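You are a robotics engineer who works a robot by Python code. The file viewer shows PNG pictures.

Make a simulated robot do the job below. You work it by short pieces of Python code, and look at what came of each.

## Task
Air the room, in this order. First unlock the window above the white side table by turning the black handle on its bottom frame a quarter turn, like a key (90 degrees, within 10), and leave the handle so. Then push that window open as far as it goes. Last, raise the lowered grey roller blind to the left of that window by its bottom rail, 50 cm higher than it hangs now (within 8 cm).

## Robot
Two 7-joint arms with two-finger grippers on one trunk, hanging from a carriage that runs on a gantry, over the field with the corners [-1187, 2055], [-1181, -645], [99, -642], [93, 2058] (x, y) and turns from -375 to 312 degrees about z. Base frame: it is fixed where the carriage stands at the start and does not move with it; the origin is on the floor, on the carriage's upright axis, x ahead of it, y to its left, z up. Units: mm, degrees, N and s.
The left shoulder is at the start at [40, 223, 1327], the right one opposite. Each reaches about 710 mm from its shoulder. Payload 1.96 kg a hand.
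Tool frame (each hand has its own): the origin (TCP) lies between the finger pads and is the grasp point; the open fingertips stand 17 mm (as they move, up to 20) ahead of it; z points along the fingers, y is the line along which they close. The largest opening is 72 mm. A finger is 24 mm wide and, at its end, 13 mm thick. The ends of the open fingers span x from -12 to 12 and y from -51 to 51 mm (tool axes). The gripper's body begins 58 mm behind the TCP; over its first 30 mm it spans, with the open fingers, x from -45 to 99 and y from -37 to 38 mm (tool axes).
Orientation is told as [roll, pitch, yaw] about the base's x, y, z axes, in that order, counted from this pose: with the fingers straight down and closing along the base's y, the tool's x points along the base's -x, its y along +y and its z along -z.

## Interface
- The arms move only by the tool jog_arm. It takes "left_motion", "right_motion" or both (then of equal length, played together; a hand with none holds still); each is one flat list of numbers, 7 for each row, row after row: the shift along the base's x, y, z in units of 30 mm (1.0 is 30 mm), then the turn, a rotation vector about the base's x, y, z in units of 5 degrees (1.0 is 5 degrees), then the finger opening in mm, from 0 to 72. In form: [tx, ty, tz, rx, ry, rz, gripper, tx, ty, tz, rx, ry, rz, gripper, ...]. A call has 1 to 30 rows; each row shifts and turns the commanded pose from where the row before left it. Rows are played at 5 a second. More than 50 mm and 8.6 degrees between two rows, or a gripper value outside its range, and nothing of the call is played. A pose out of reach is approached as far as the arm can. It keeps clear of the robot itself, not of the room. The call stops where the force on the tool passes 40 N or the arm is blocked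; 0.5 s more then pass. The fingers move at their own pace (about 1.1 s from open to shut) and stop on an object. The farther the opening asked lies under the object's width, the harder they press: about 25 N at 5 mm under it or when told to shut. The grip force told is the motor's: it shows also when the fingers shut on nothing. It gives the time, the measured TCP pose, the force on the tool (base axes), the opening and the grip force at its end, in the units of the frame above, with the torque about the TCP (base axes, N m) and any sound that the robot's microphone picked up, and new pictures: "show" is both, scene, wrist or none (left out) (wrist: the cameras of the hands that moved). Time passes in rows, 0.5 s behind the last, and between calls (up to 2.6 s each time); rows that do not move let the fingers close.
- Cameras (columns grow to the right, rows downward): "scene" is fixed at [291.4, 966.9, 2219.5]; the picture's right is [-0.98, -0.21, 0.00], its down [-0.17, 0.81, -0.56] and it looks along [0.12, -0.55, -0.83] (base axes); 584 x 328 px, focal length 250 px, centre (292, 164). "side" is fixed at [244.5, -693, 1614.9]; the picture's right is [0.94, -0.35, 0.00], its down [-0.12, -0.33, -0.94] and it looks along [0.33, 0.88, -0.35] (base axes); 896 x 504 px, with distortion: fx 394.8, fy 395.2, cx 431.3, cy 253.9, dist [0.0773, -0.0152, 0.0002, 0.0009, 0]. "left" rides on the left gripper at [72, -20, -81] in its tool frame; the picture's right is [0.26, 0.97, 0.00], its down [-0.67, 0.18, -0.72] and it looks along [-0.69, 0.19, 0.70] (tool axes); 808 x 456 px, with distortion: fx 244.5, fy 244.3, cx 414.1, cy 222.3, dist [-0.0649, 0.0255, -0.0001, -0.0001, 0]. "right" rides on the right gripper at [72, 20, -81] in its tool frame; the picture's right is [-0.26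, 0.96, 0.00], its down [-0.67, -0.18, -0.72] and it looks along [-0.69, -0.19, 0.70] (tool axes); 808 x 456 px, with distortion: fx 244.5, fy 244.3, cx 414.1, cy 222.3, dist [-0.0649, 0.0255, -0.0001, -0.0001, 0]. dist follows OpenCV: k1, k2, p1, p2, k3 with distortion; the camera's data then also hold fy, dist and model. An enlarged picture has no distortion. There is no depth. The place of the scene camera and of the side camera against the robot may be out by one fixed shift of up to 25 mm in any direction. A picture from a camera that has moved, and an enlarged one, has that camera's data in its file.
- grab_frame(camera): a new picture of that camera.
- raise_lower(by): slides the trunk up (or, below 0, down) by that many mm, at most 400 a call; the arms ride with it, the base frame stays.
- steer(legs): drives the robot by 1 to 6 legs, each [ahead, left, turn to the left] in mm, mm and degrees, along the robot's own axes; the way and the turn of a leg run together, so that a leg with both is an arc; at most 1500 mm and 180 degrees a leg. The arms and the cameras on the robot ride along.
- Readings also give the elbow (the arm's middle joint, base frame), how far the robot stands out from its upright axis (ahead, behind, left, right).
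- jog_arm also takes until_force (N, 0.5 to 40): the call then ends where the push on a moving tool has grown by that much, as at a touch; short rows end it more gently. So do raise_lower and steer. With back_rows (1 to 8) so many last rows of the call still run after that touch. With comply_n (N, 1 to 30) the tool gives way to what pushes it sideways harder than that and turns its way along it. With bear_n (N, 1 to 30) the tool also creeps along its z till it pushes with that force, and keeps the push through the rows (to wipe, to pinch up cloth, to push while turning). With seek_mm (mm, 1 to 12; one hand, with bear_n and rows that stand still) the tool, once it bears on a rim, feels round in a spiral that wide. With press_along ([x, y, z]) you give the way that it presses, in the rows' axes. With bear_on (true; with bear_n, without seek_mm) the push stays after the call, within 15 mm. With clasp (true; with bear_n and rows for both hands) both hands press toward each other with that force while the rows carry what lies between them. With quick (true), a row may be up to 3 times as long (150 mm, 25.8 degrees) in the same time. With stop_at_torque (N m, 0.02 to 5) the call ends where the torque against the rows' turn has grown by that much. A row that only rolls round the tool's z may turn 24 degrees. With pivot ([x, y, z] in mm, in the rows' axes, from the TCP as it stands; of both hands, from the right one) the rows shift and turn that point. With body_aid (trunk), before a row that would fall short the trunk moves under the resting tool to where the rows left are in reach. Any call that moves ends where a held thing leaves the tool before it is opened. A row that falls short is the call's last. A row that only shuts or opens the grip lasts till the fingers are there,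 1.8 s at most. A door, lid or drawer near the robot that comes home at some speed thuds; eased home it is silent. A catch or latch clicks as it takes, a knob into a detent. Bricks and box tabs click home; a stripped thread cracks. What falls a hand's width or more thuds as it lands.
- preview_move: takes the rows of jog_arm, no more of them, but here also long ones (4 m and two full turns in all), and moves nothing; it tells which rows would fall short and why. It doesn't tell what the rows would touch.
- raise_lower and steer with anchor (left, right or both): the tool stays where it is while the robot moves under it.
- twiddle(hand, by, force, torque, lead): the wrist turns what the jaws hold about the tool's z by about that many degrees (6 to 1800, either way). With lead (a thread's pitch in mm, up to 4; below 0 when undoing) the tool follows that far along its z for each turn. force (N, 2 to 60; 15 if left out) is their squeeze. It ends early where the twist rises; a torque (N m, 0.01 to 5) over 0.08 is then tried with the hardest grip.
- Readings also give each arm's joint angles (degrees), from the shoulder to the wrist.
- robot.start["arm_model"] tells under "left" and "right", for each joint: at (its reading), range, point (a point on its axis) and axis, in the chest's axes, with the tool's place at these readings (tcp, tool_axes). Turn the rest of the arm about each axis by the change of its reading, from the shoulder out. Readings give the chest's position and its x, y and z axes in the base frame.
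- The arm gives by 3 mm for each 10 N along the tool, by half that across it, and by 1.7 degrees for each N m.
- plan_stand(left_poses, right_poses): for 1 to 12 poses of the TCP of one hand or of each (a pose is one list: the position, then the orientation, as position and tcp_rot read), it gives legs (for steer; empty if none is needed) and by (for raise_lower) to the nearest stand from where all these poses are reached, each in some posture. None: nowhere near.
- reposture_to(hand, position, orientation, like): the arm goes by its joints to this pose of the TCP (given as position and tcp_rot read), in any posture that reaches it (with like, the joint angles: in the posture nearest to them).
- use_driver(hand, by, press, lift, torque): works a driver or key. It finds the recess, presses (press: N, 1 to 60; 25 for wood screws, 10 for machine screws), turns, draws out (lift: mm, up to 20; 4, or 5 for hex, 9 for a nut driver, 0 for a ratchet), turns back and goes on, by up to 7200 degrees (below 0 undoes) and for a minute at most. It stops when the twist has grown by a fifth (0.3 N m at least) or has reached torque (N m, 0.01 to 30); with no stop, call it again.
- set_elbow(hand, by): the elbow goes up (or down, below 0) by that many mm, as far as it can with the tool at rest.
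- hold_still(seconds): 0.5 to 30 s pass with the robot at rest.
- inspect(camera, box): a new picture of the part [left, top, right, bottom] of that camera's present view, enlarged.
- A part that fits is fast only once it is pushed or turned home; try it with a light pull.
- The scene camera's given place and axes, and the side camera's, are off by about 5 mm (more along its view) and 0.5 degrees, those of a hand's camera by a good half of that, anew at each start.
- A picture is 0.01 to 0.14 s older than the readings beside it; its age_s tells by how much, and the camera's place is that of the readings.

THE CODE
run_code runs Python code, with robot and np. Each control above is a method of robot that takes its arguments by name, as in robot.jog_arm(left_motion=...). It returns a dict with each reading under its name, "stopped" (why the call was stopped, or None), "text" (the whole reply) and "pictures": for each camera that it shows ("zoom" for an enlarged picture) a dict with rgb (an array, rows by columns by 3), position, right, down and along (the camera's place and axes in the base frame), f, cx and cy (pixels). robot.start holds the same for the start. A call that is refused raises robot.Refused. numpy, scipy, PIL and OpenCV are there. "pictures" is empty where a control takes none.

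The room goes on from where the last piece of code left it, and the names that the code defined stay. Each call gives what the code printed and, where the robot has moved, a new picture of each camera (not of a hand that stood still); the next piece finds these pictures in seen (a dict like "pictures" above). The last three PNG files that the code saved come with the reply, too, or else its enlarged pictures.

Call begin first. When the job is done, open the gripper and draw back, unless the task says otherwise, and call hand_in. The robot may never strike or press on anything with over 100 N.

Request:
begin()

```text
The code runs in /workdir/runs/start0.
time: 0.0
left_position: [389.4, 175.1, 999.6]
left_tcp_rot: [0.0, 0.1, 0.0]
left_force: [0.4, 0.1, 0.1]
left_moment: [-0.03, 0.01, 0.01]
left_opening: 72.3
left_grasp_force: 0.2
left_joint angles: [118.1, -4.1, 6.8, 100.5, 4.3, -17.5, 5.6]
left_elbow: [281.2, 200.7, 1425.1]
right_position: [419.1, -150.7, 999.2]
right_tcp_rot: [0.0, -0.1, 0.0]
right_force: [0.4, -0.3, 0.1]
right_moment: [0.0, -0.01, -0.04]
right_opening: 72.0
right_grasp_force: 0.1
right_joint angles: [114.1, -3.5, 13.3, 90.4, 11.7, -23.7, 3.9]
right_elbow: [287.7, -196.7, 1412.0]
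trunk travel left (down, up): [-650.0, 190.0]
robot x, y, heading: [2.7, -0.7, -0.0]
stands out: [464.0, 94.0, 277.0, 277.0]
chest position: [0.6, -0.8, 1328.0]
chest axes: [[1.0, 0.0, 0.0], [0.0, 1.0, 0.0], [0.0, 0.0, 1.0]]
at 0 s; pictures: scene, right, left, side
```

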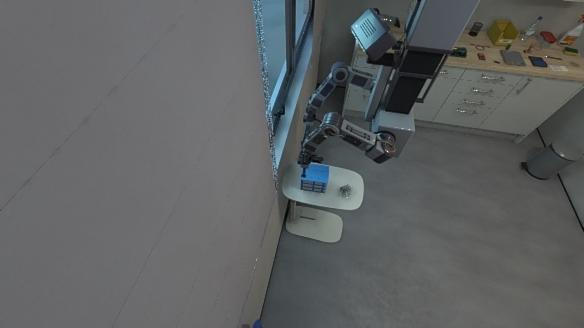

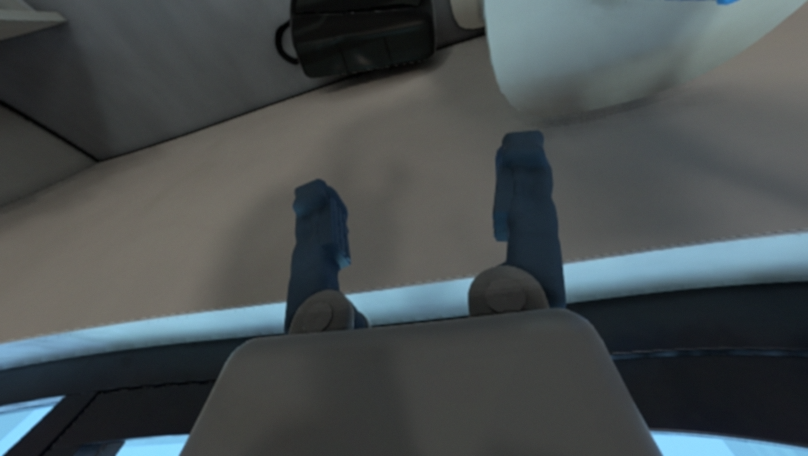

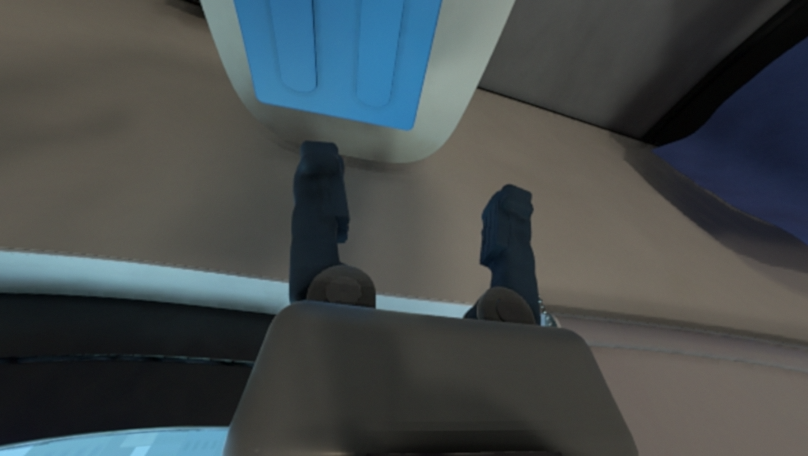

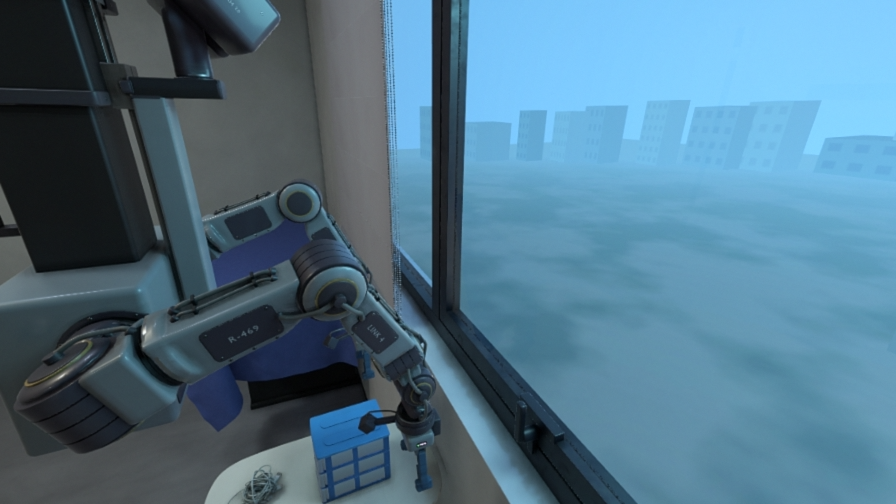

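```python
import numpy as np, cv2
from PIL import Image
print(robot.start.keys())
for k,v in robot.start['pictures'].items():
    print(k,{a:(b if a!='rgb' else b.shape) for a,b in v.items()})
print(robot.start['arm_model'])
r=robot.inspect('side',[470,370,620,480])
z1=r['pictures']['zoom']
Image.fromarray(z1['rgb']).save('z1.png')
print({a:(b if a!='rgb' else b.shape) for a,b in z1.items()})
r=robot.inspect('scene',[200,0,420,240])
Image.fromarray(r['pictures']['zoom']['rgb']).save('z2.png')
r=robot.inspect('side',[290,0,520,400])
Image.fromarray(r['pictures']['zoom']['rgb']).save('z3.png')
```

```text
dict_keys(['stopped', 'text', 'time', 'left_position', 'left_tcp_rot', 'left_force', 'left_moment', 'left_opening', 'left_grasp_force', 'left_joint angles', 'left_elbow', 'right_position', 'right_tcp_rot', 'right_force', 'right_moment', 'right_opening', 'right_grasp_force', 'right_joint angles', 'right_elbow', 'trunk travel left (down, up)', 'robot x, y, heading', 'stands out', 'chest position', 'chest axes', 'pictures', 'arm_model'])
scene {'position': array([ 291.4,  966.9, 2219.5]), 'right': array([-0.9781, -0.208 ,  0.    ]), 'down': array([-0.172 ,  0.8087, -0.5625]), 'along': array([ 0.117 , -0.5502, -0.8268]), 'f': 249.7, 'cx': 292.0, 'cy': 164.0, 'age_s': 0.034, 'rgb': (328, 584, 3)}
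right {'position': array([ 346.5, -129.4, 1080.8]), 'right': array([0.262 , 0.9651, 0.    ]), 'down': array([ 0.6751, -0.1833,  0.7146]), 'along': array([ 0.6897, -0.1872, -0.6995]), 'f': 244.5, 'cx': 414.1, 'cy': 222.3, 'fy': 244.3, 'dist': array([-0.0649,  0.0255, -0.0001, -0.0001,  0.    ]), 'model': 'radial', 'age_s': 0.044, 'rgb': (456, 808, 3)}
left {'position': array([ 316.5,  155.6, 1079.7]), 'right': array([-0.2618,  0.9652,  0.    ]), 'down': array([0.6746, 0.1829, 0.7152]), 'along': array([ 0.6903,  0.1872, -0.6989]), 'f': 244.5, 'cx': 414.1, 'cy': 222.3, 'fy': 244.3, 'dist': array([-0.0649,  0.0255, -0.0001, -0.0001,  0.    ]), 'model': 'radial', 'age_s': 0.026, 'rgb': (456, 808, 3)}
side {'position': array([ 244.5, -693. , 1614.9]), 'right': array([ 0.9368, -0.3498,  0.    ]), 'down': array([-0.1237, -0.3313, -0.9354]), 'along': array([ 0.3272,  0.8763, -0.3536]), 'f': 394.8, 'cx': 431.3, 'cy': 253.9, 'fy': 395.2, 'dist': array([ 0.0773, -0.0152,  0.0002,  0.0009,  0.    ]), 'model': 'radial', 'age_s': 0.018, 'rgb': (504, 896, 3)}
{'left': {'at': [118.05, -4.13, 6.8, 100.47, 4.27, -17.54, 5.56], 'range': [[-66.0, 170.0], [-23.0, 147.0], [-147.0, 147.0], [2.0, 144.0], [-84.0, 84.0], [-115.0, 115.0], [-172.0, 172.0]], 'point': [[40.0, 157.9, 0.0], [40.0, 222.7, 0.0], [108.8, 217.0, 36.7], [282.1, 200.6, 97.8], [368.0, 177.0, -87.8], [388.8, 175.0, -154.0], [388.8, 175.0, -209.0]], 'axis': [[0.0, -1.0, 0.0], [-0.4703, 0.0, 0.8825], [-0.8802, 0.0721, -0.469], [0.1189, 0.9904, -0.0709], [0.949, -0.0924, 0.3013], [-0.0968, -0.9953, 0.0], [0.0, 0.0, 1.0]], 'slides': [False, False, False, False, False, False, False], 'tcp': [388.8, 175.0, -327.0], 'tool_axes': [[-1.0, 0.0, 0.0], [0.0, 1.0, 0.0], [0.0, 0.0, -1.0]]}, 'right': {'at': [114.09, -3.47, 13.3, 90.37, 11.74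, -23.69, 3.9], 'range': [[-66.0, 170.0], [-23.0, 147.0], [-147.0, 147.0], [2.0, 144.0], [-84.0, 84.0], [-115.0, 115.0], [-172.0, 172.0]], 'point': [[40.0, -157.9, 0.0], [40.0, -222.7, 0.0], [111.2, -217.9, 31.9], [288.1, -200.5, 81.4], [390.7, -152.0, -90.4], [418.6, -150.2, -154.0], [418.6, -150.2, -209.0]], 'axis': [[0.0, -1.0, 0.0], [0.4082, 0.0, -0.9129], [0.9112, 0.0605, 0.4074], [-0.1477, 0.9714, 0.186], [-0.9137, -0.062, -0.4017], [0.0675, -0.9977, 0.0003], [-0.0001, -0.0003, -1.0]], 'slides': [False, False, False, False, False, False, False], 'tcp': [418.5, -150.2, -327.0], 'tool_axes': [[-1.0, 0.0004, 0.0001], [0.0004, 1.0, -0.0003], [-0.0001, -0.0003, -1.0]]}}
Traceback (most recent call last):
  File "code1", line 7, in <module>
    r=robot.inspect('side',[470,370,620,480])
TypeError: Robot.__getattr__.<locals>.call() takes 0 positional arguments but 2 were given
at 0 s; pictures: none, as the robot has not moved
```

```python
def insp(cam,box,fn=None):
    r=robot.inspect(camera=cam,box=box)
    z=r['pictures']['zoom']
    if fn: Image.fromarray(z['rgb']).save(fn)
    return z
z1=insp('side',[470,370,620,480],'z1.png')
print({a:(b if a!='rgb' else b.shape) for a,b in z1.items()})
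z2=insp('scene',[200,0,420,240],'z2.png')
z3=insp('side',[290,0,520,400],'z3.png')
```

```text
{'position': array([ 244.5, -693. , 1614.9]), 'right': array([ 0.9368, -0.3498,  0.    ]), 'down': array([-0.1237, -0.3313, -0.9354]), 'along': array([ 0.3272,  0.8763, -0.3536]), 'f': 1862.2, 'cx': -75.9, 'cy': -535.0, 'age_s': 0.018, 'rgb': (506, 896, 3)}
at 0 s; pictures: z1.png, z2.png, z3.png
```

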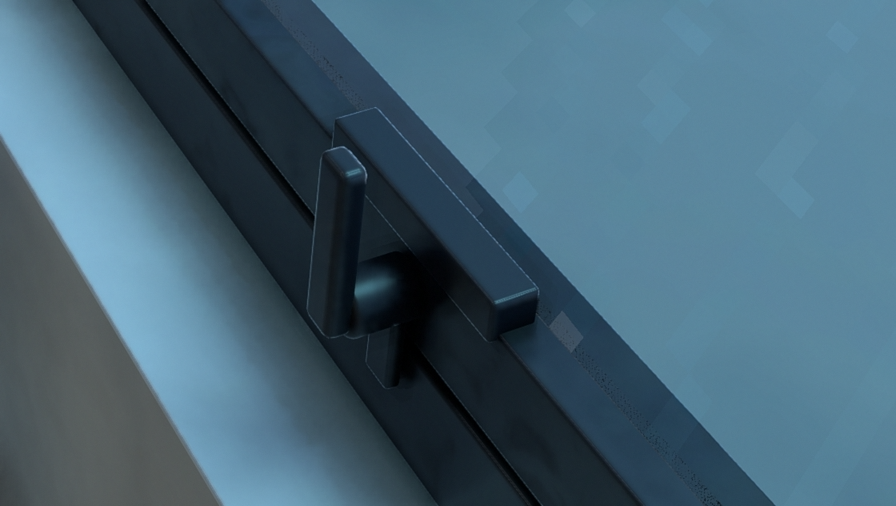

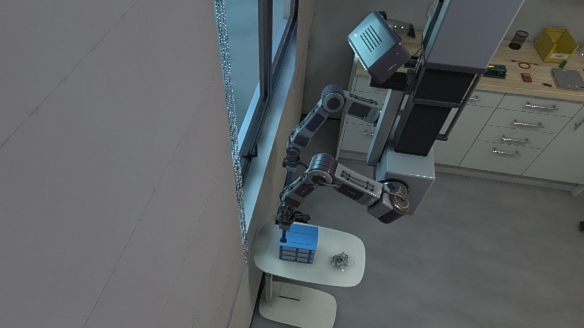

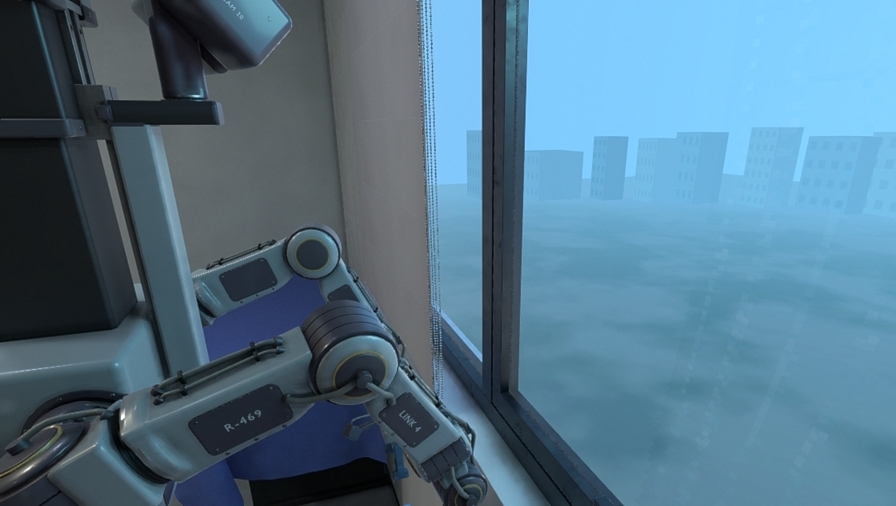

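```python
from scipy.spatial.transform import Rotation as Rot
R0=np.diag([-1.,1,-1])
def rpy2R(rpy): return Rot.from_euler('xyz',rpy,degrees=True).as_matrix()@R0
def R2rpy(R): return Rot.from_matrix(R@R0.T).as_euler('xyz',degrees=True)
def ray(p,u,v):
    if 'dist' in p and p.get('dist') is not None:
        K=np.array([[p['f'],0,p['cx']],[0,p.get('fy',p['f']),p['cy']],[0,0,1.]])
        x,y=cv2.undistortPointsIter(np.array([[[u,v]]],float),K,np.array(p['dist'],float),None,None,(cv2.TERM_CRITERIA_COUNT|cv2.TERM_CRITERIA_EPS,100,1e-9))[0,0]
    else:
        x,y=(u-p['cx'])/p['f'],(v-p['cy'])/p['f']
    d=p['along']+x*p['right']+y*p['down']
    return np.array(p['position'],float),d/np.linalg.norm(d)
def proj(p,X):
    X=np.atleast_2d(np.array(X,float))-p['position']
    c=np.stack([X@p['right'],X@p['down'],X@p['along']],1)
    K=np.array([[p['f'],0,p['cx']],[0,p.get('fy',p['f']),p['cy']],[0,0,1.]])
    d=np.array(p['dist'],float) if p.get('dist') is not None else np.zeros(5)
    return cv2.projectPoints(c,np.zeros(3),np.zeros(3),K,d)[0][:,0]
def tri(*obs):
    A=np.zeros((3,3));b=np.zeros(3);rs=[]
    for p,u,v in obs:
        o,d=ray(p,u,v);M=np.eye(3)-np.outer(d,d);A+=M;b+=M@o;rs.append((o,M))
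    X=np.linalg.solve(A,b)
    return X.round(1),[round(float(np.linalg.norm(M@(X-o))),1) for o,M in rs]
def onplane(p,u,v,ax,val):
    o,d=ray(p,u,v);return (o+d*(val-o[ax])/d[ax]).round(1)
last=robot.start
def show(r,keys=None):
    global last
    last=r
    print(r['text'])
r=robot.steer(legs=[[-300,0,0]]);show(r)
```

```text
time: 2.3
left_position: [88.1, 174.9, 999.0]
left_tcp_rot: [0.0, 0.1, 0.0]
left_force: [0.8, 0.5, -0.7]
left_moment: [0.0, -0.01, 0.02]
left_opening: 72.3
left_grasp_force: 0.1
left_joint angles: [118.1, -4.1, 6.8, 100.5, 4.3, -17.5, 5.6]
left_elbow: [-18.0, 202.0, 1423.2]
right_position: [118.3, -150.6, 999.5]
right_tcp_rot: [0.0, -0.1, 0.0]
right_force: [0.1, -0.2, 0.3]
right_moment: [-0.03, -0.01, -0.03]
right_opening: 72.0
right_grasp_force: 0.1
right_joint angles: [114.1, -3.5, 13.3, 90.4, 11.7, -23.7, 3.9]
right_elbow: [-8.2, -201.8, 1407.7]
trunk travel left (down, up): [-650.0, 190.0]
robot x, y, heading: [-302.6, -2.2, -0.0]
stands out: [464.0, 94.0, 277.0, 277.0]
chest position: [-300.5, 0.2, 1326.2]
chest axes: [[1.0, -0.0001, -0.0001], [0.0001, 1.0, 0.0], [0.0001, 0.0, 1.0]]
at 2 s; pictures: scene, right, left, side
```

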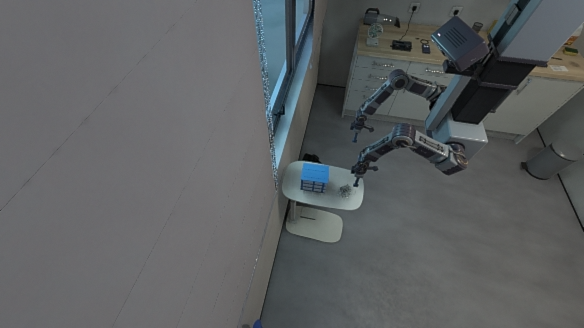

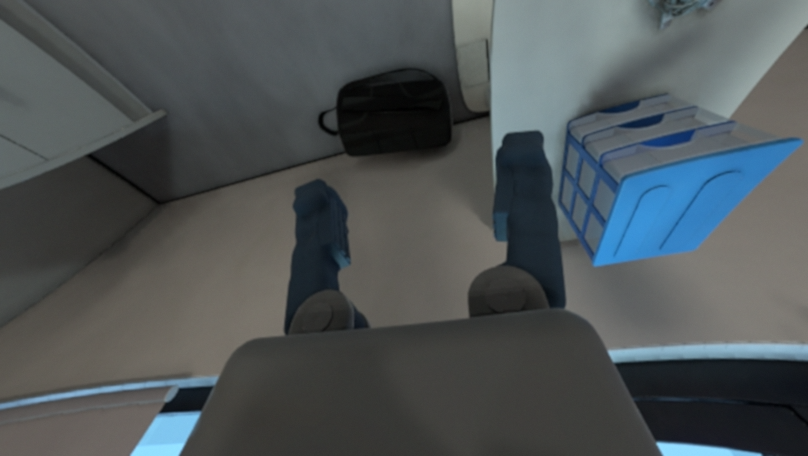

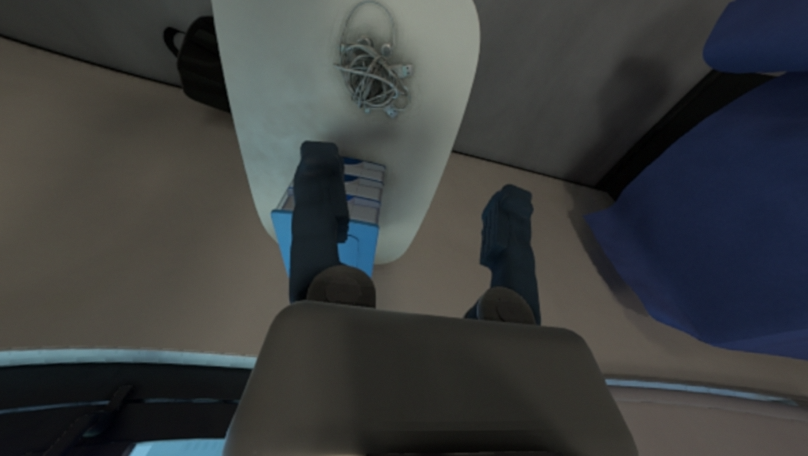

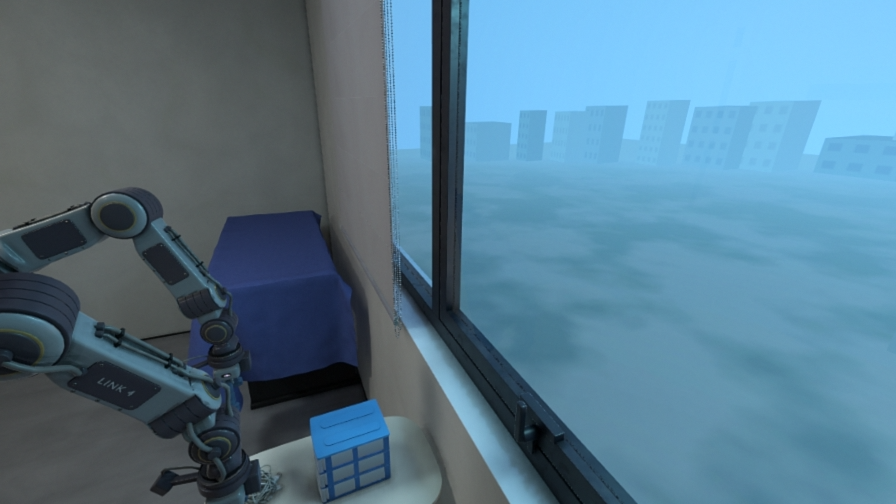

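```python
def pose(h,r=None):
    r=r or last
    return np.array(r[h+'_position'],float),rpy2R(r[h+'_tcp_rot'])
def rows_to(h,P=None,R=None,g=None,step=30,astep=6,n=None,start=None):
    p0,Ra=start if start is not None else pose(h)
    P=p0 if P is None else np.array(P,float); R=Ra if R is None else R
    if g is None: g=grip[h]
    d=P-p0; w=Rot.from_matrix(R@Ra.T).as_rotvec(degrees=True)
    if n is None: n=int(max(1,np.ceil(np.linalg.norm(d)/step),np.ceil(np.linalg.norm(w)/astep)))
    return [float(x) for x in list(d/n/30)+list(w/n/5)+[g]]*n
grip={'left':72,'right':72}
def brief(r):
    global last
    last=r
    print('t',r['time'],'stopped:',r['stopped'])
    for h in('left','right'):
        print(' ',h,r[h+'_position'],r[h+'_tcp_rot'],'F',r[h+'_force'],'M',r[h+'_moment'],'op',r[h+'_opening'],r[h+'_grasp_force'],'q',r[h+'_joint angles'],'el',r[h+'_elbow'])
    std=('time','left_','right_','trunk travel','stands out','chest','robot x')
    for l in r['text'].split('\n'):
        if not l.startswith(std) or 'mean' in l: print('  >',l)
    print('  base',r['robot x, y, heading'],'chest',r['chest position'])
L=rows_to('left',[120,200,1250],rpy2R([0,-45,0]),n=12)
Rr=rows_to('right',[120,-200,1250],rpy2R([0,-45,0]),n=12)
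print(robot.preview_move(left_motion=L,right_motion=Rr)['text'])
```

```text
every row is in reach
at 2 s; pictures: scene, side
```

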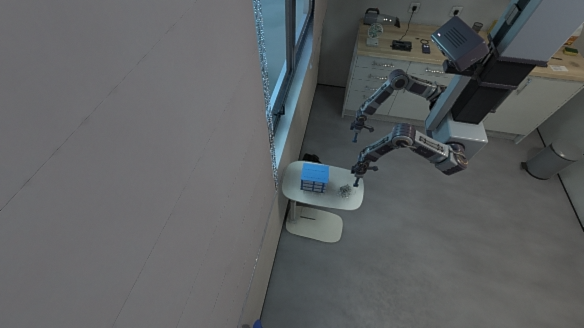

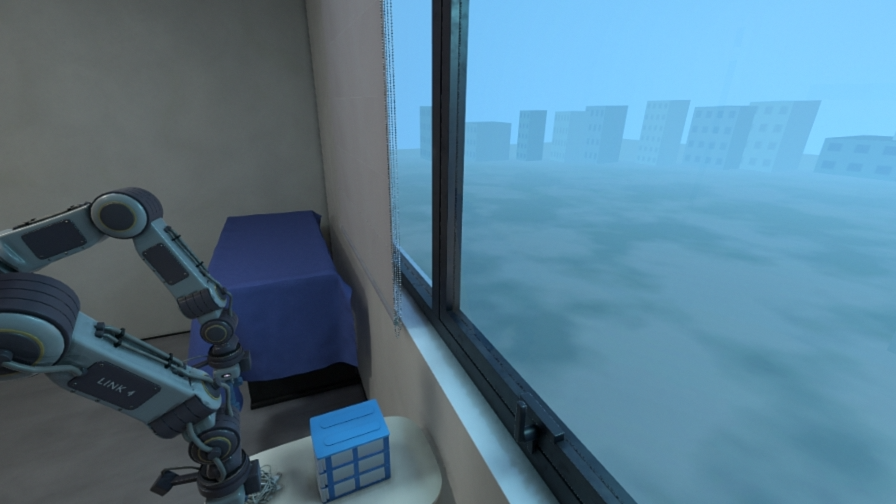

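```python
r=robot.jog_arm(left_motion=L,right_motion=Rr);brief(r)
```

```text
t 5.3 stopped: None
  left [120.4, 201.9, 1250.0] [-0.2, -44.9, 0.0] F [0.0, 0.0, 0.6] M [-0.01, 0.03, 0.01] op 72.3 0.0 q [169.0, 0.4, 6.8, 133.2, 5.7, 8.9, 4.3] el [-185.0, 221.0, 1574.0]
  right [118.1, -199.6, 1251.4] [-0.1, -44.8, 0.3] F [0.0, -0.2, 0.0] M [-0.01, -0.01, 0.0] op 72.0 0.1 q [168.3, 6.7, 11.8, 133.3, 13.6, 8.7, 2.9] el [-180.8, -247.4, 1571.7]
  > left joints allow a turn about the tool's z of: [180.0, -170.0]
  > right joints allow a turn about the tool's z of: [170.0, -170.0]
  base [-303.1, -2.2, -0.0] chest [-300.9, 0.2, 1326.2]
at 5 s; pictures: scene, right, left, side
```

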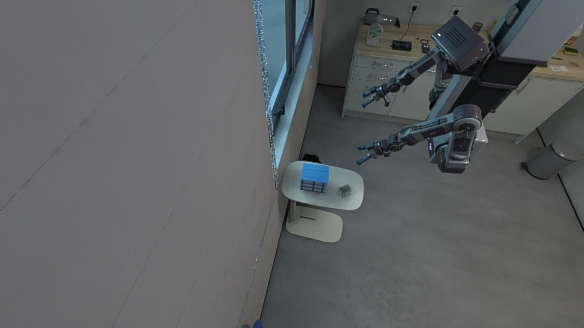

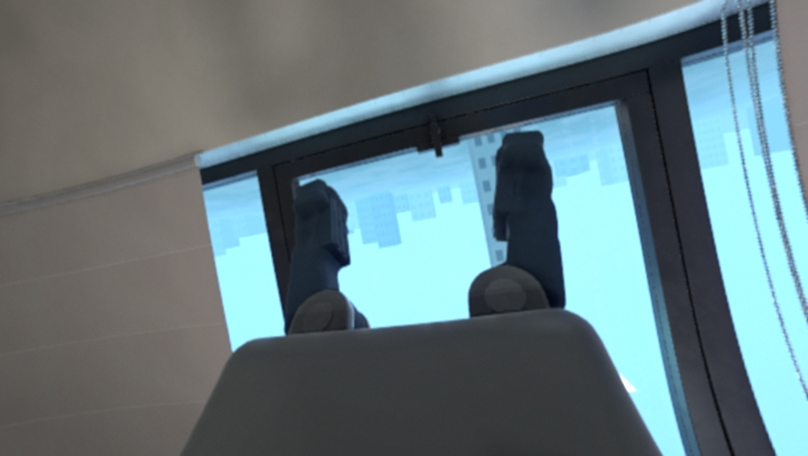

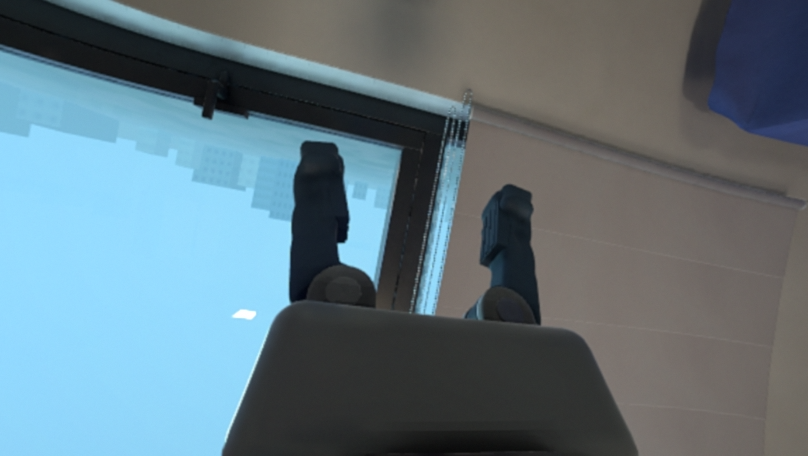

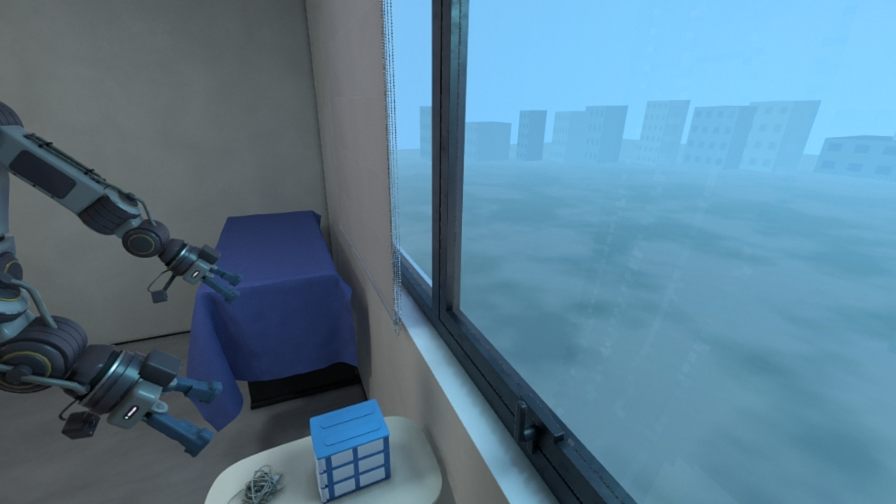

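```python
A=dict(seen)
zr=insp('right',[385,105,485,165],'z1.png')
zl=insp('left',[165,65,265,125],'z2.png')
zb=insp('left',[420,60,808,260],'z3.png')
```

```text
at 5 s; pictures: z1.png, z2.png, z3.png
```

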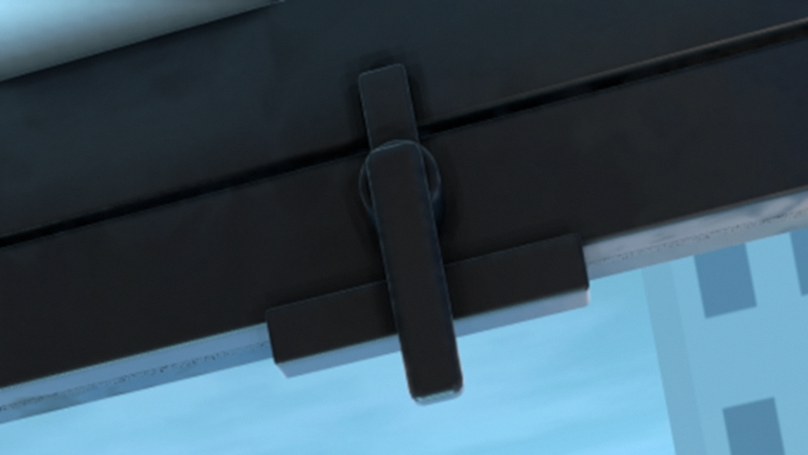

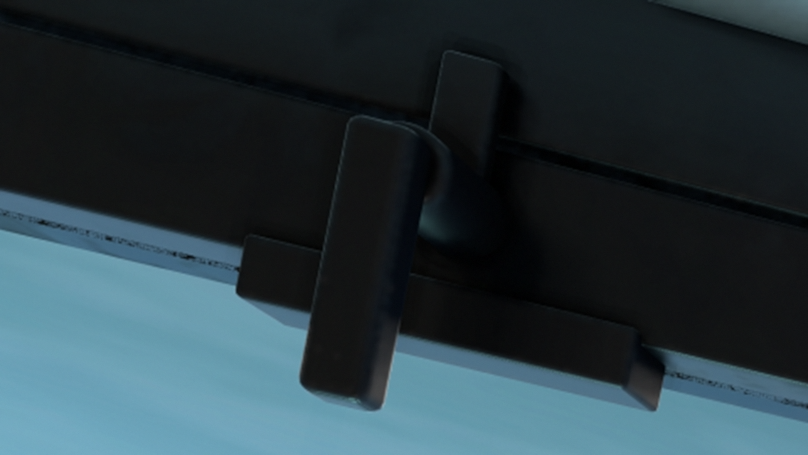

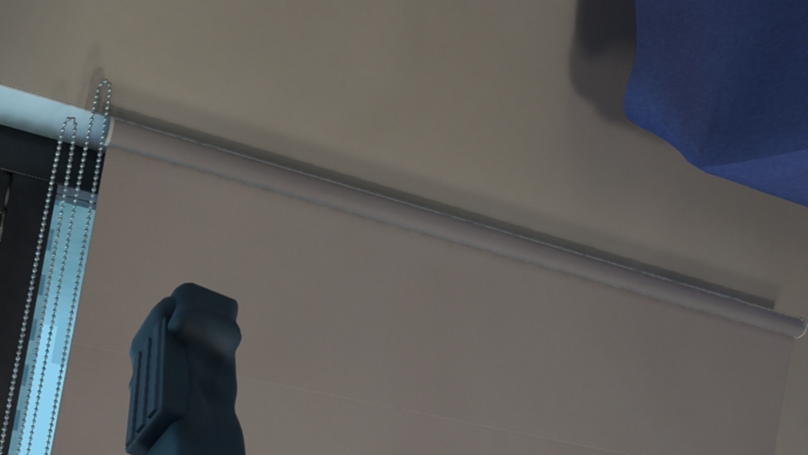

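```python
print('lever top front centre',tri((zr,436,393),(zl,334,392)))
print('lever bottom front centre',tri((zr,394,144),(zl,379,121)))
print('tongue end',tri((zr,381,68),(zl,472,57)))
print('bar +y bottom front',tri((zr,578,234),(zl,637,328)))
print('bar +y top front',tri((zr,587,288),(zl,623,385)))
print('bar -y bottom front',tri((zr,266,311),(zl,246,235)))
print('bar -y top front',tri((zr,275,362),(zl,237,291)))
print('side check',proj(z1,[tri((zr,436,393),(zl,334,392))[0],tri((zr,578,234),(zl,637,328))[0],tri((zr,275,362),(zl,237,291))[0]]))
zb2=insp('side',[320,200,420,350],'z1.png')
zb3=insp('right',[680,0,808,100],'z2.png')
```

```text
lever top front centre (array([ 594.9, -199.5, 1112.4]), [2.5, 2.5])
lever bottom front centre (array([ 588.7, -197.9, 1034.2]), [3.3, 3.3])
tongue end (array([ 621.2, -198.5,  995.6]), [3.4, 3.4])
bar +y bottom front (array([ 629.5, -144.7, 1062.3]), [2.4, 2.4])
bar +y top front (array([ 628.8, -145.1, 1081. ]), [2.5, 2.5])
bar -y bottom front (array([ 629.2, -252.7, 1063.1]), [3.0, 3.0])
bar -y top front (array([ 630.6, -253. , 1080.3]), [2.7, 2.7])
side check [[323.95605702 141.23318782]
 [316.28804176 132.97893544]
 [476.13130388 279.37160248]]
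at 5 s; pictures: z1.png, z2.png
```

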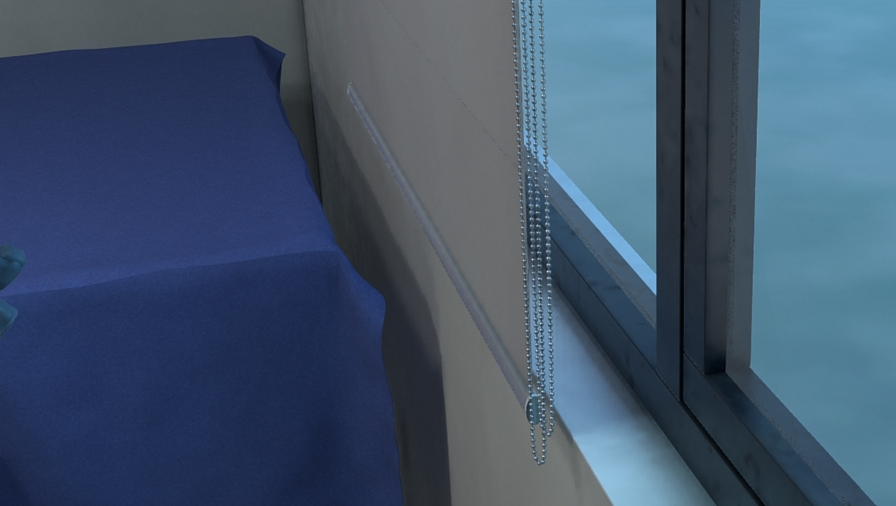

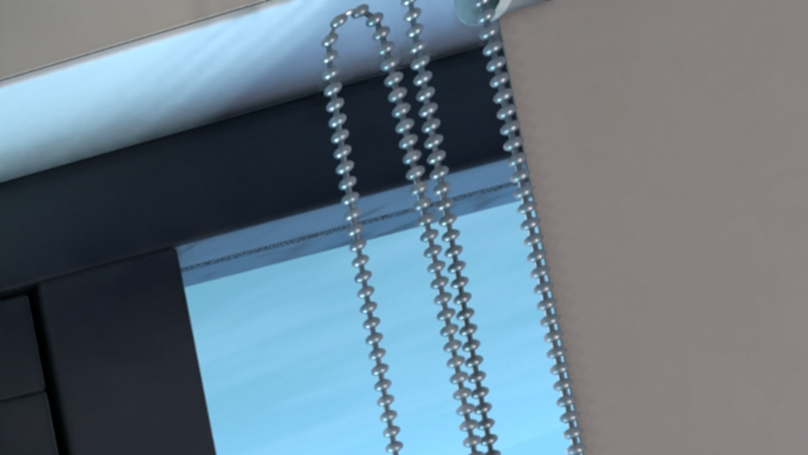

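```python
def tri_xz(*obs):
    Aa=np.zeros((2,2));b=np.zeros(2)
    for p,u,v in obs:
        o,d=ray(p,u,v);o=o[[0,2]];d=d[[0,2]];d/=np.linalg.norm(d);M=np.eye(2)-np.outer(d,d);Aa+=M;b+=M@o
    return np.linalg.solve(Aa,b).round(1)
print('sill back',tri_xz((zb2,715,505),(zr,0,80)), tri_xz((z1,440,505),(zr,280,0)))
print('sill front',tri_xz((zb2,610,505),(zb3,0,80)), tri_xz((z1,222,505),(zb,0,86)))
print('rail near end',tri((zb2,535,409),(zb,109,131)))
print('rail far end',tri((zb2,350,89),(zb,803,328)))
print('gap line',tri_xz((z1,530,500),(zr,100,217)))
print('sash top inner edge',tri_xz((z1,645,505),(zr,100,362)))
```

```text
sill back [630.4 956.6] [635.3 953.5]
sill front [550.1 949.5] [548.7 961.7]
rail near end (array([519. , 354.6, 987.7]), [3.2, 3.2])
rail far end (array([ 507.8, 1402.3,  993.5]), [3.9, 3.9])
gap line [ 633.3 1012. ]
sash top inner edge [ 637. 1061.]
at 5 s; pictures: none, as the robot has not moved
```

```python
Rg=rpy2R([0,-70,0])
L=rows_to('left',[20,230,1080],rpy2R([0,-30,0]),n=10)
Rr=rows_to('right',[230,-198,1110],Rg,n=10)
print(robot.preview_move(left_motion=L,right_motion=Rr)['text'])
r=robot.jog_arm(left_motion=L,right_motion=Rr);brief(r)
r=robot.steer(legs=[[250,0,0]]);brief(r)
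```

```text
every row is in reach
t 9.8 stopped: None
  left [19.8, 228.3, 1081.0] [0.2, -30.1, 0.0] F [-0.3, 0.2, -0.2] M [0.0, 0.0, 0.02] op 72.3 0.0 q [118.8, 49.9, 43.9, 143.6, 58.3, 36.8, -6.6] el [-92.3, 409.1, 1397.6]
  right [231.6, -198.6, 1110.1] [0.9, -69.9, -1.0] F [-0.2, 0.9, -0.1] M [-0.01, 0.0, 0.0] op 72.0 0.0 q [118.4, 0.1, 7.3, 105.5, 10.1, 56.9, 3.9] el [-21.9, -220.9, 1429.6]
  > left joints allow a turn about the tool's z of: [160.0, -170.0]
  > right joints allow a turn about the tool's z of: [320.0, -210.0]
  base [-303.1, -2.2, -0.0] chest [-301.2, -0.2, 1328.9]
t 11.8 stopped: None
  left [271.9, 227.3, 1081.3] [0.2, -30.1, -0.1] F [0.4, 0.1, -0.6] M [0.0, -0.01, -0.01] op 72.3 0.0 q [118.8, 49.9, 43.9, 143.7, 58.3, 36.8, -6.6] el [159.3, 409.6, 1397.8]
  right [482.1, -199.1, 1110.6] [0.8, -69.9, -1.1] F [1.0, 0.1, -0.2] M [-0.01, 0.0, 0.03] op 72.0 0.1 q [118.4, 0.1, 7.3, 105.5, 10.2, 56.9, 4.0] el [232.9, -220.1, 1427.6]
  base [-51.7, 1.2, 0.0] chest [-49.8, -1.2, 1328.7]
at 12 s; pictures: scene, right, left, side
```

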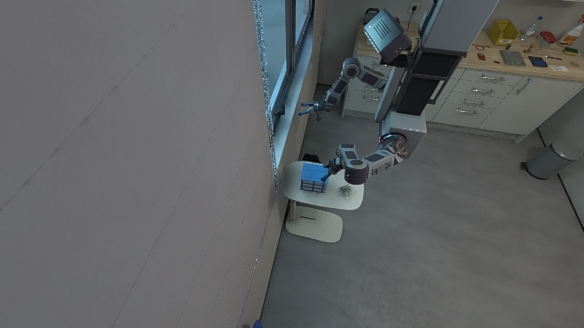

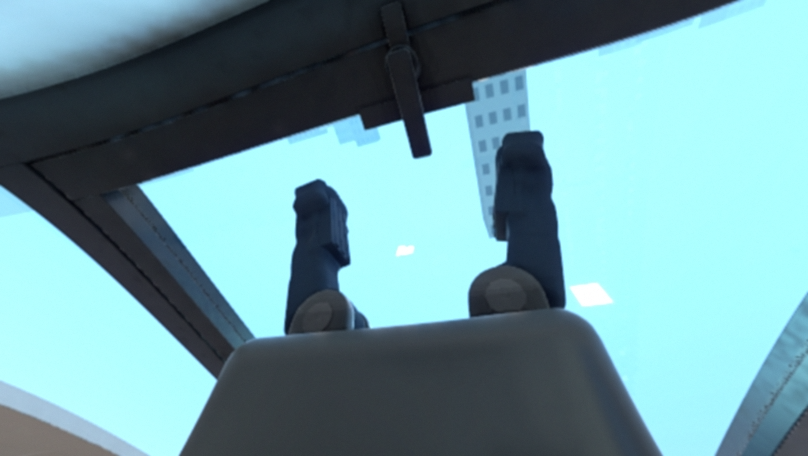

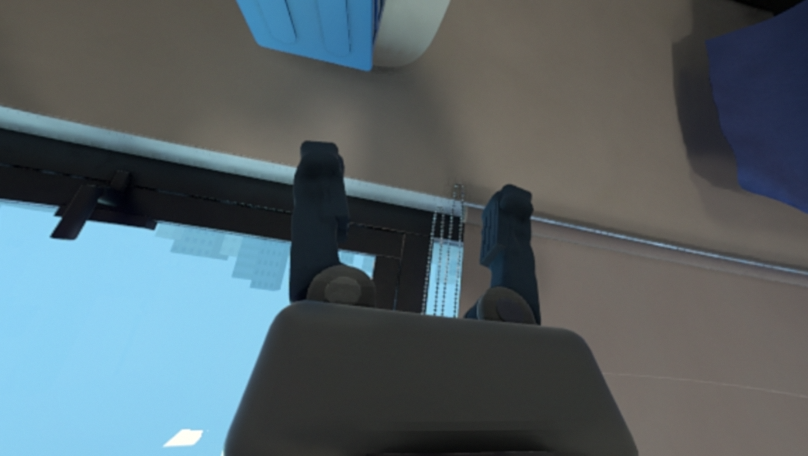

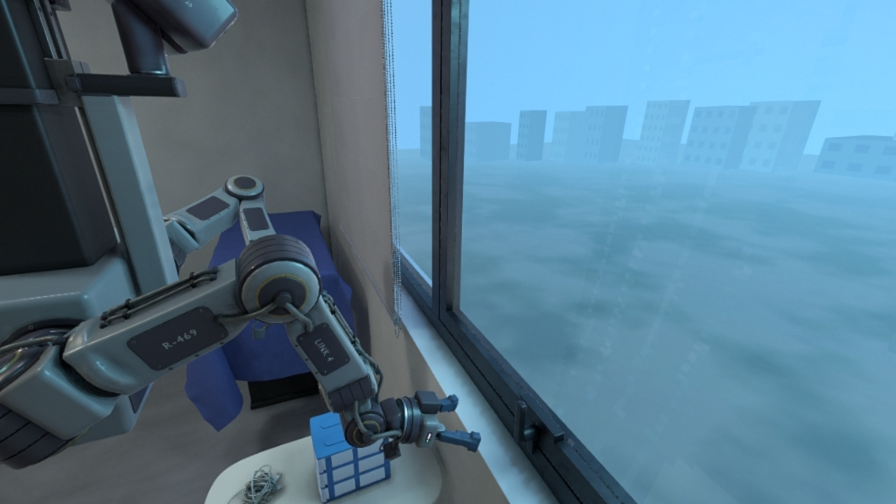

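```python
def bright(z,fn,gam=0.55):
    im=(255*(z['rgb']/255.)**gam).astype(np.uint8);Image.fromarray(im).save(fn)
c1=insp('right',[270,0,560,165]);bright(c1,'z1.png')
r=robot.jog_arm(right_motion=rows_to('right',[530,-198,1080],Rg,step=15));brief(r)
r=robot.grab_frame(camera='right')
p=r['pictures']['right']
uv=proj(p,[[595,-198,1060]])[0];print(uv)
c2=insp('right',[int(uv[0]-200),max(0,int(uv[1]-113)),int(uv[0]+200),max(0,int(uv[1]-113))+226]);bright(c2,'z2.png')
```

```text
t 13.9 stopped: None
  left [272.3, 227.3, 1081.2] [0.2, -30.1, -0.1] F [-0.5, -0.4, 0.6] M [-0.02, -0.02, -0.02] op 72.3 0.1 q [118.8, 49.9, 43.9, 143.6, 58.3, 36.8, -6.6] el [162.1, 411.5, 1398.9]
  right [529.9, -197.0, 1079.9] [0.6, -70.0, -0.4] F [-0.1, 1.3, -1.1] M [-0.01, -0.01, 0.0] op 72.0 0.0 q [108.5, -1.6, 4.6, 88.1, 5.9, 49.5, 2.0] el [245.5, -215.2, 1383.5]
  > right joints allow a turn about the tool's z of: [320.0, -200.0]
  base [-51.2, 1.2, 0.0] chest [-49.4, -1.2, 1328.7]
[414.40561819 144.85720278]
at 14 s; pictures: scene, right, side, z1.png, z2.png
```

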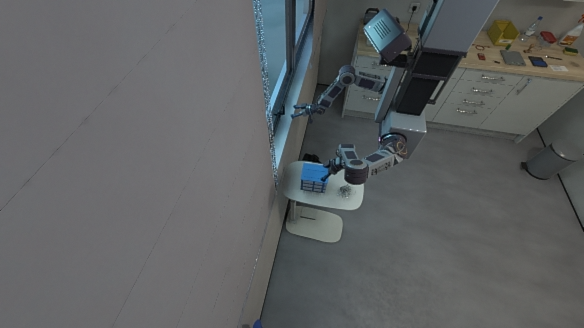

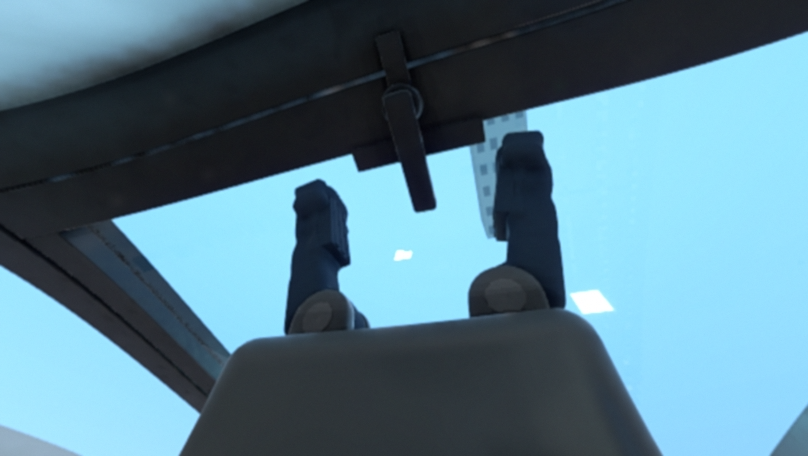

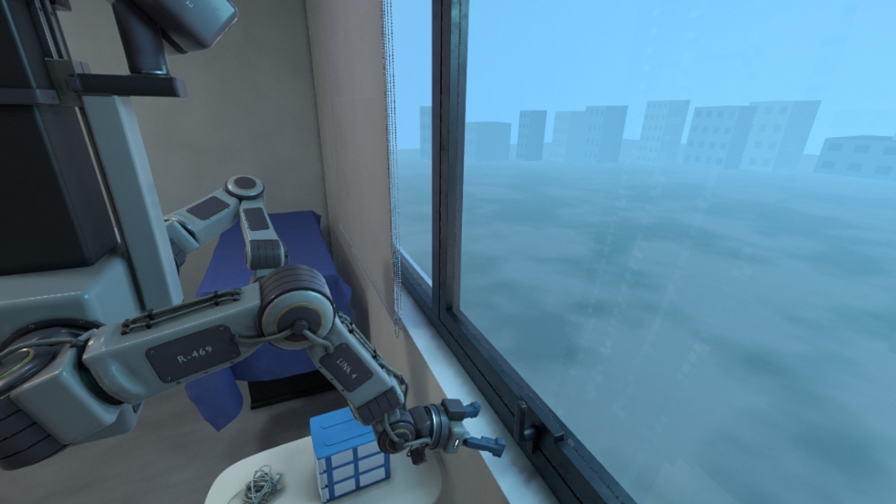

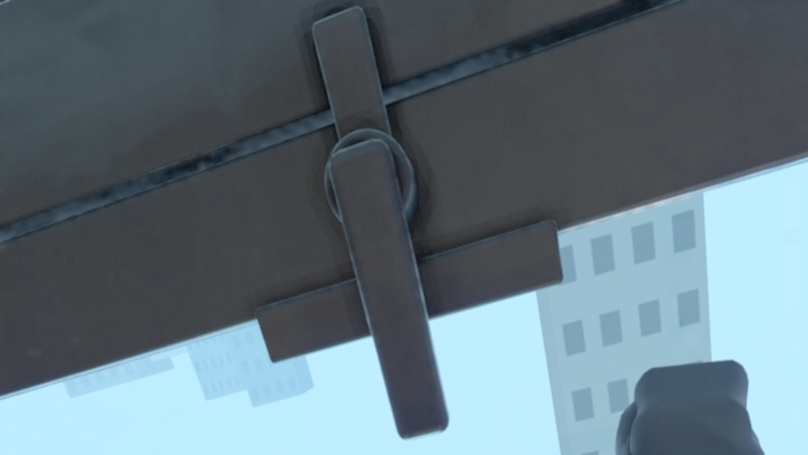

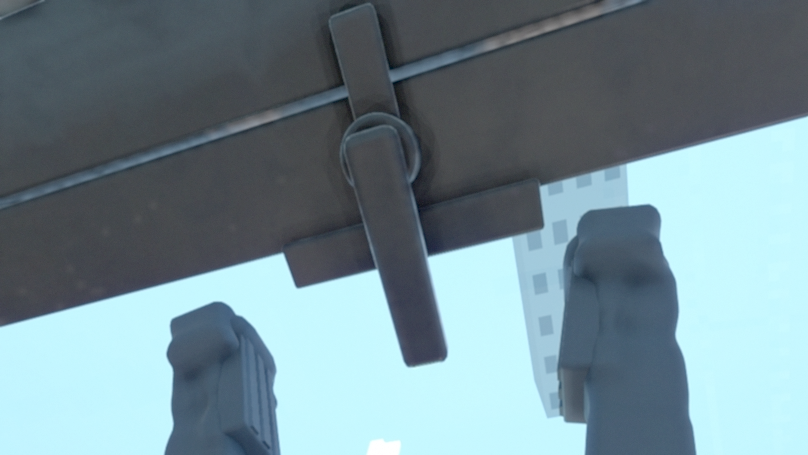

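```python
print('top',tri((c1,422,434),(c2,425,362),(zr,436,393)), tri((c1,422,434),(c2,425,362),(zl,334,392)))
print('bot',tri((c1,358,146),(c2,370,131),(zr,394,144)),tri((c1,358,146),(c2,370,131),(zl,379,121)))
print('bar+',tri((c1,556,221),(c2,538,178),(zr,578,234)),tri((c1,556,221),(c2,538,178),(zl,637,328)))
print('bar-',tri((c1,256,308),(c2,283,246),(zr,266,311)),tri((c1,256,308),(c2,283,246),(zl,246,235)))
for x in (590,594,598):
    print(x,'top',onplane(c1,422,434,0,x),onplane(c2,425,362,0,x),'bot',onplane(c1,358,146,0,x),onplane(c2,370,131,0,x), 'w',onplane(c2,346,150,0,x),onplane(c2,399,140,0,x))
for x in (604,608,612):
    print(x,'hub',onplane(c1,369,176,0,x),onplane(c2,380,152,0,x),onplane(zr,400,183,0,x),'edge',onplane(c2,340,155,0,x),onplane(c2,420,150,0,x),onplane(c2,375,112,0,x))
```

```text
top (array([ 598.3, -201.5, 1108.4]), [1.1, 1.0, 2.0]) (array([ 604.7, -203.9, 1110.9]), [2.2, 0.6, 2.1])
bot (array([ 595.8, -199.9, 1027. ]), [1.1, 1.0, 1.9]) (array([ 599.3, -202.2, 1028.6]), [3.3, 2.1, 5.4])
bar+ (array([ 639.8, -145. , 1056.5]), [0.6, 0.8, 0.9]) (array([ 637.5, -146.7, 1058.4]), [2.6, 1.8, 4.3])
bar- (array([ 635.1, -254.9, 1056.7]), [1.4, 0.9, 1.8]) (array([ 645.3, -260.4, 1058. ]), [3.7, 0.8, 4.3])
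590 top [ 590.  -201.5 1106.2] [ 590.  -201.4 1105.2] bot [ 590.  -200.1 1027.3] [ 590.  -200.1 1027.4] w [ 590.  -208.8 1030.5] [ 590.  -192.2 1032. ]
594 top [ 594.  -201.9 1106.9] [ 594.  -202.  1106.9] bot [ 594.  -200.5 1026.5] [ 594.  -200.7 1027.1] w [ 594.  -209.6 1030.3] [ 594.  -192.5 1031.8]
598 top [ 598.  -202.4 1107.6] [ 598.  -202.5 1108.5] bot [ 598.  -200.9 1025.7] [ 598.  -201.2 1026.8] w [ 598.  -210.4 1030. ] [ 598.  -192.9 1031.6]
604 hub [ 604.  -200.5 1032.4] [ 604.  -200.5 1033.2] [ 604.  -198.9 1037.6] edge [ 604.  -213.9 1030.7] [ 604.  -187.3 1036. ] [ 604.  -198.9 1021.6]
608 hub [ 608.  -200.9 1031.7] [ 608.  -201.  1033.1] [ 608.  -199.  1036.1] edge [ 608.  -214.8 1030.5] [ 608.  -187.6 1035.9] [ 608.  -199.4 1021.2]
612 hub [ 612.  -201.3 1031. ] [ 612.  -201.5 1032.9] [ 612.  -199.1 1034.7] edge [ 612.  -215.6 1030.3] [ 612.  -187.8 1035.8] [ 612.  -199.9 1020.8]
at 14 s; pictures: none, as the robot has not moved
```

```python
grip['right']=44
r=robot.jog_arm(right_motion=rows_to('right',[565,-201,1082],Rg,step=12));brief(r)
r=robot.jog_arm(right_motion=rows_to('right',[601,-201,1080],Rg,step=6),until_force=4);brief(r)
s1=insp('side',[440,370,600,480]);bright(s1,'z1.png',0.7)
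```

```text
t 14.9 stopped: None
  left [272.3, 227.3, 1081.2] [0.2, -30.1, -0.1] F [0.3, 0.2, 0.5] M [-0.01, -0.01, -0.01] op 72.3 0.0 q [118.8, 49.9, 43.9, 143.7, 58.3, 36.8, -6.6] el [162.1, 411.5, 1398.9]
  right [563.9, -201.2, 1082.2] [-0.7, -70.1, 0.9] F [0.4, -1.2, -1.6] M [-0.01, -0.02, -0.03] op 44.1 0.1 q [104.9, -1.8, 3.2, 77.0, 4.3, 42.2, 1.0] el [249.5, -213.8, 1369.5]
  > right joints allow a turn about the tool's z of: [320.0, -210.0]
  base [-51.2, 1.2, 0.0] chest [-49.4, -1.2, 1328.7]
t 16.8 stopped: None
  left [272.3, 227.3, 1081.2] [0.2, -30.1, -0.1] F [-0.4, 0.1, 0.3] M [0.0, 0.0, 0.01] op 72.3 0.1 q [118.8, 49.9, 43.9, 143.7, 58.3, 36.8, -6.6] el [162.1, 411.5, 1398.9]
  right [600.0, -200.5, 1079.2] [-0.7, -70.1, 0.3] F [0.6, 0.1, -0.4] M [0.01, 0.01, 0.01] op 44.1 0.0 q [98.5, -2.1, 3.2, 61.6, 4.4, 33.2, 0.4] el [254.9, -209.6, 1338.7]
  > right joints allow a turn about the tool's z of: [320.0, -210.0]
  base [-51.2, 1.2, 0.0] chest [-49.4, -1.2, 1328.7]
at 17 s; pictures: scene, right, side, z1.png
```

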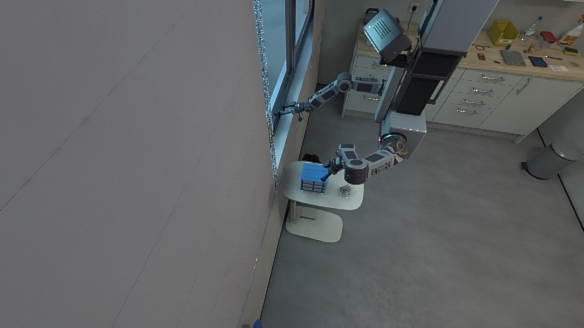

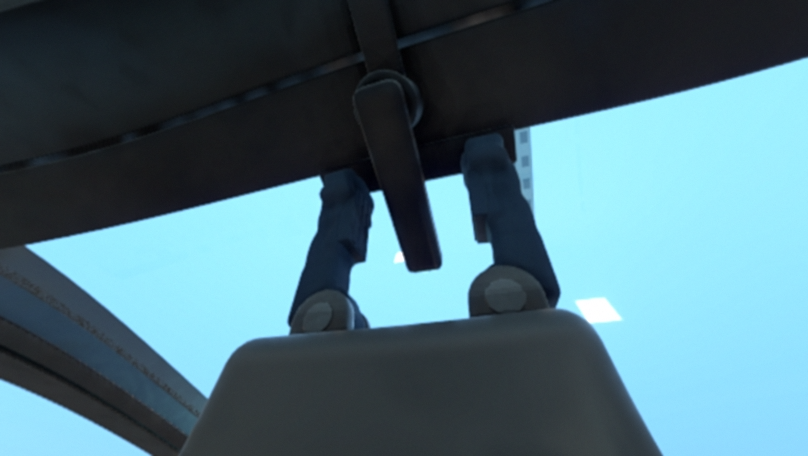

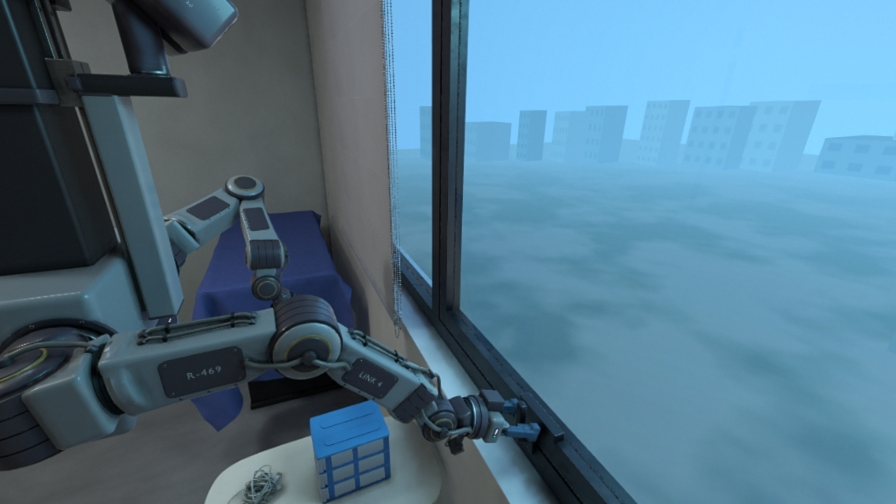

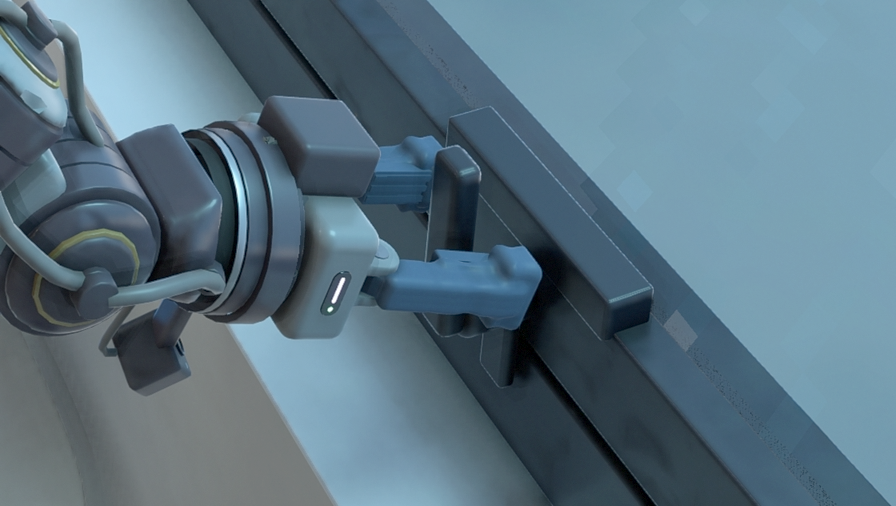

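```python
p3=seen['right']
print('top',tri((c1,422,434),(c2,425,362),(p3,425,270)))
print('bot',tri((c1,358,146),(c2,370,131),(p3,376,85)))
print('hub',tri((c1,369,176),(c2,380,152),(p3,389,102)), onplane(p3,389,102,0,610))
print(proj(p3,[last['right_position']]))
c3=insp('right',[260,40,560,290]);bright(c3,'z1.png')
```

```text
top (array([ 591.3, -201.3, 1106.3]), [0.3, 0.5, 0.6])
bot (array([ 591.8, -200.1, 1027.4]), [0.4, 0.2, 0.6])
hub (array([ 602.4, -199.8, 1033.2]), [0.7, 0.5, 1.0]) [ 610.  -200.3 1033.3]
[[413.11463416 210.08088474]]
at 17 s; pictures: z1.png
```

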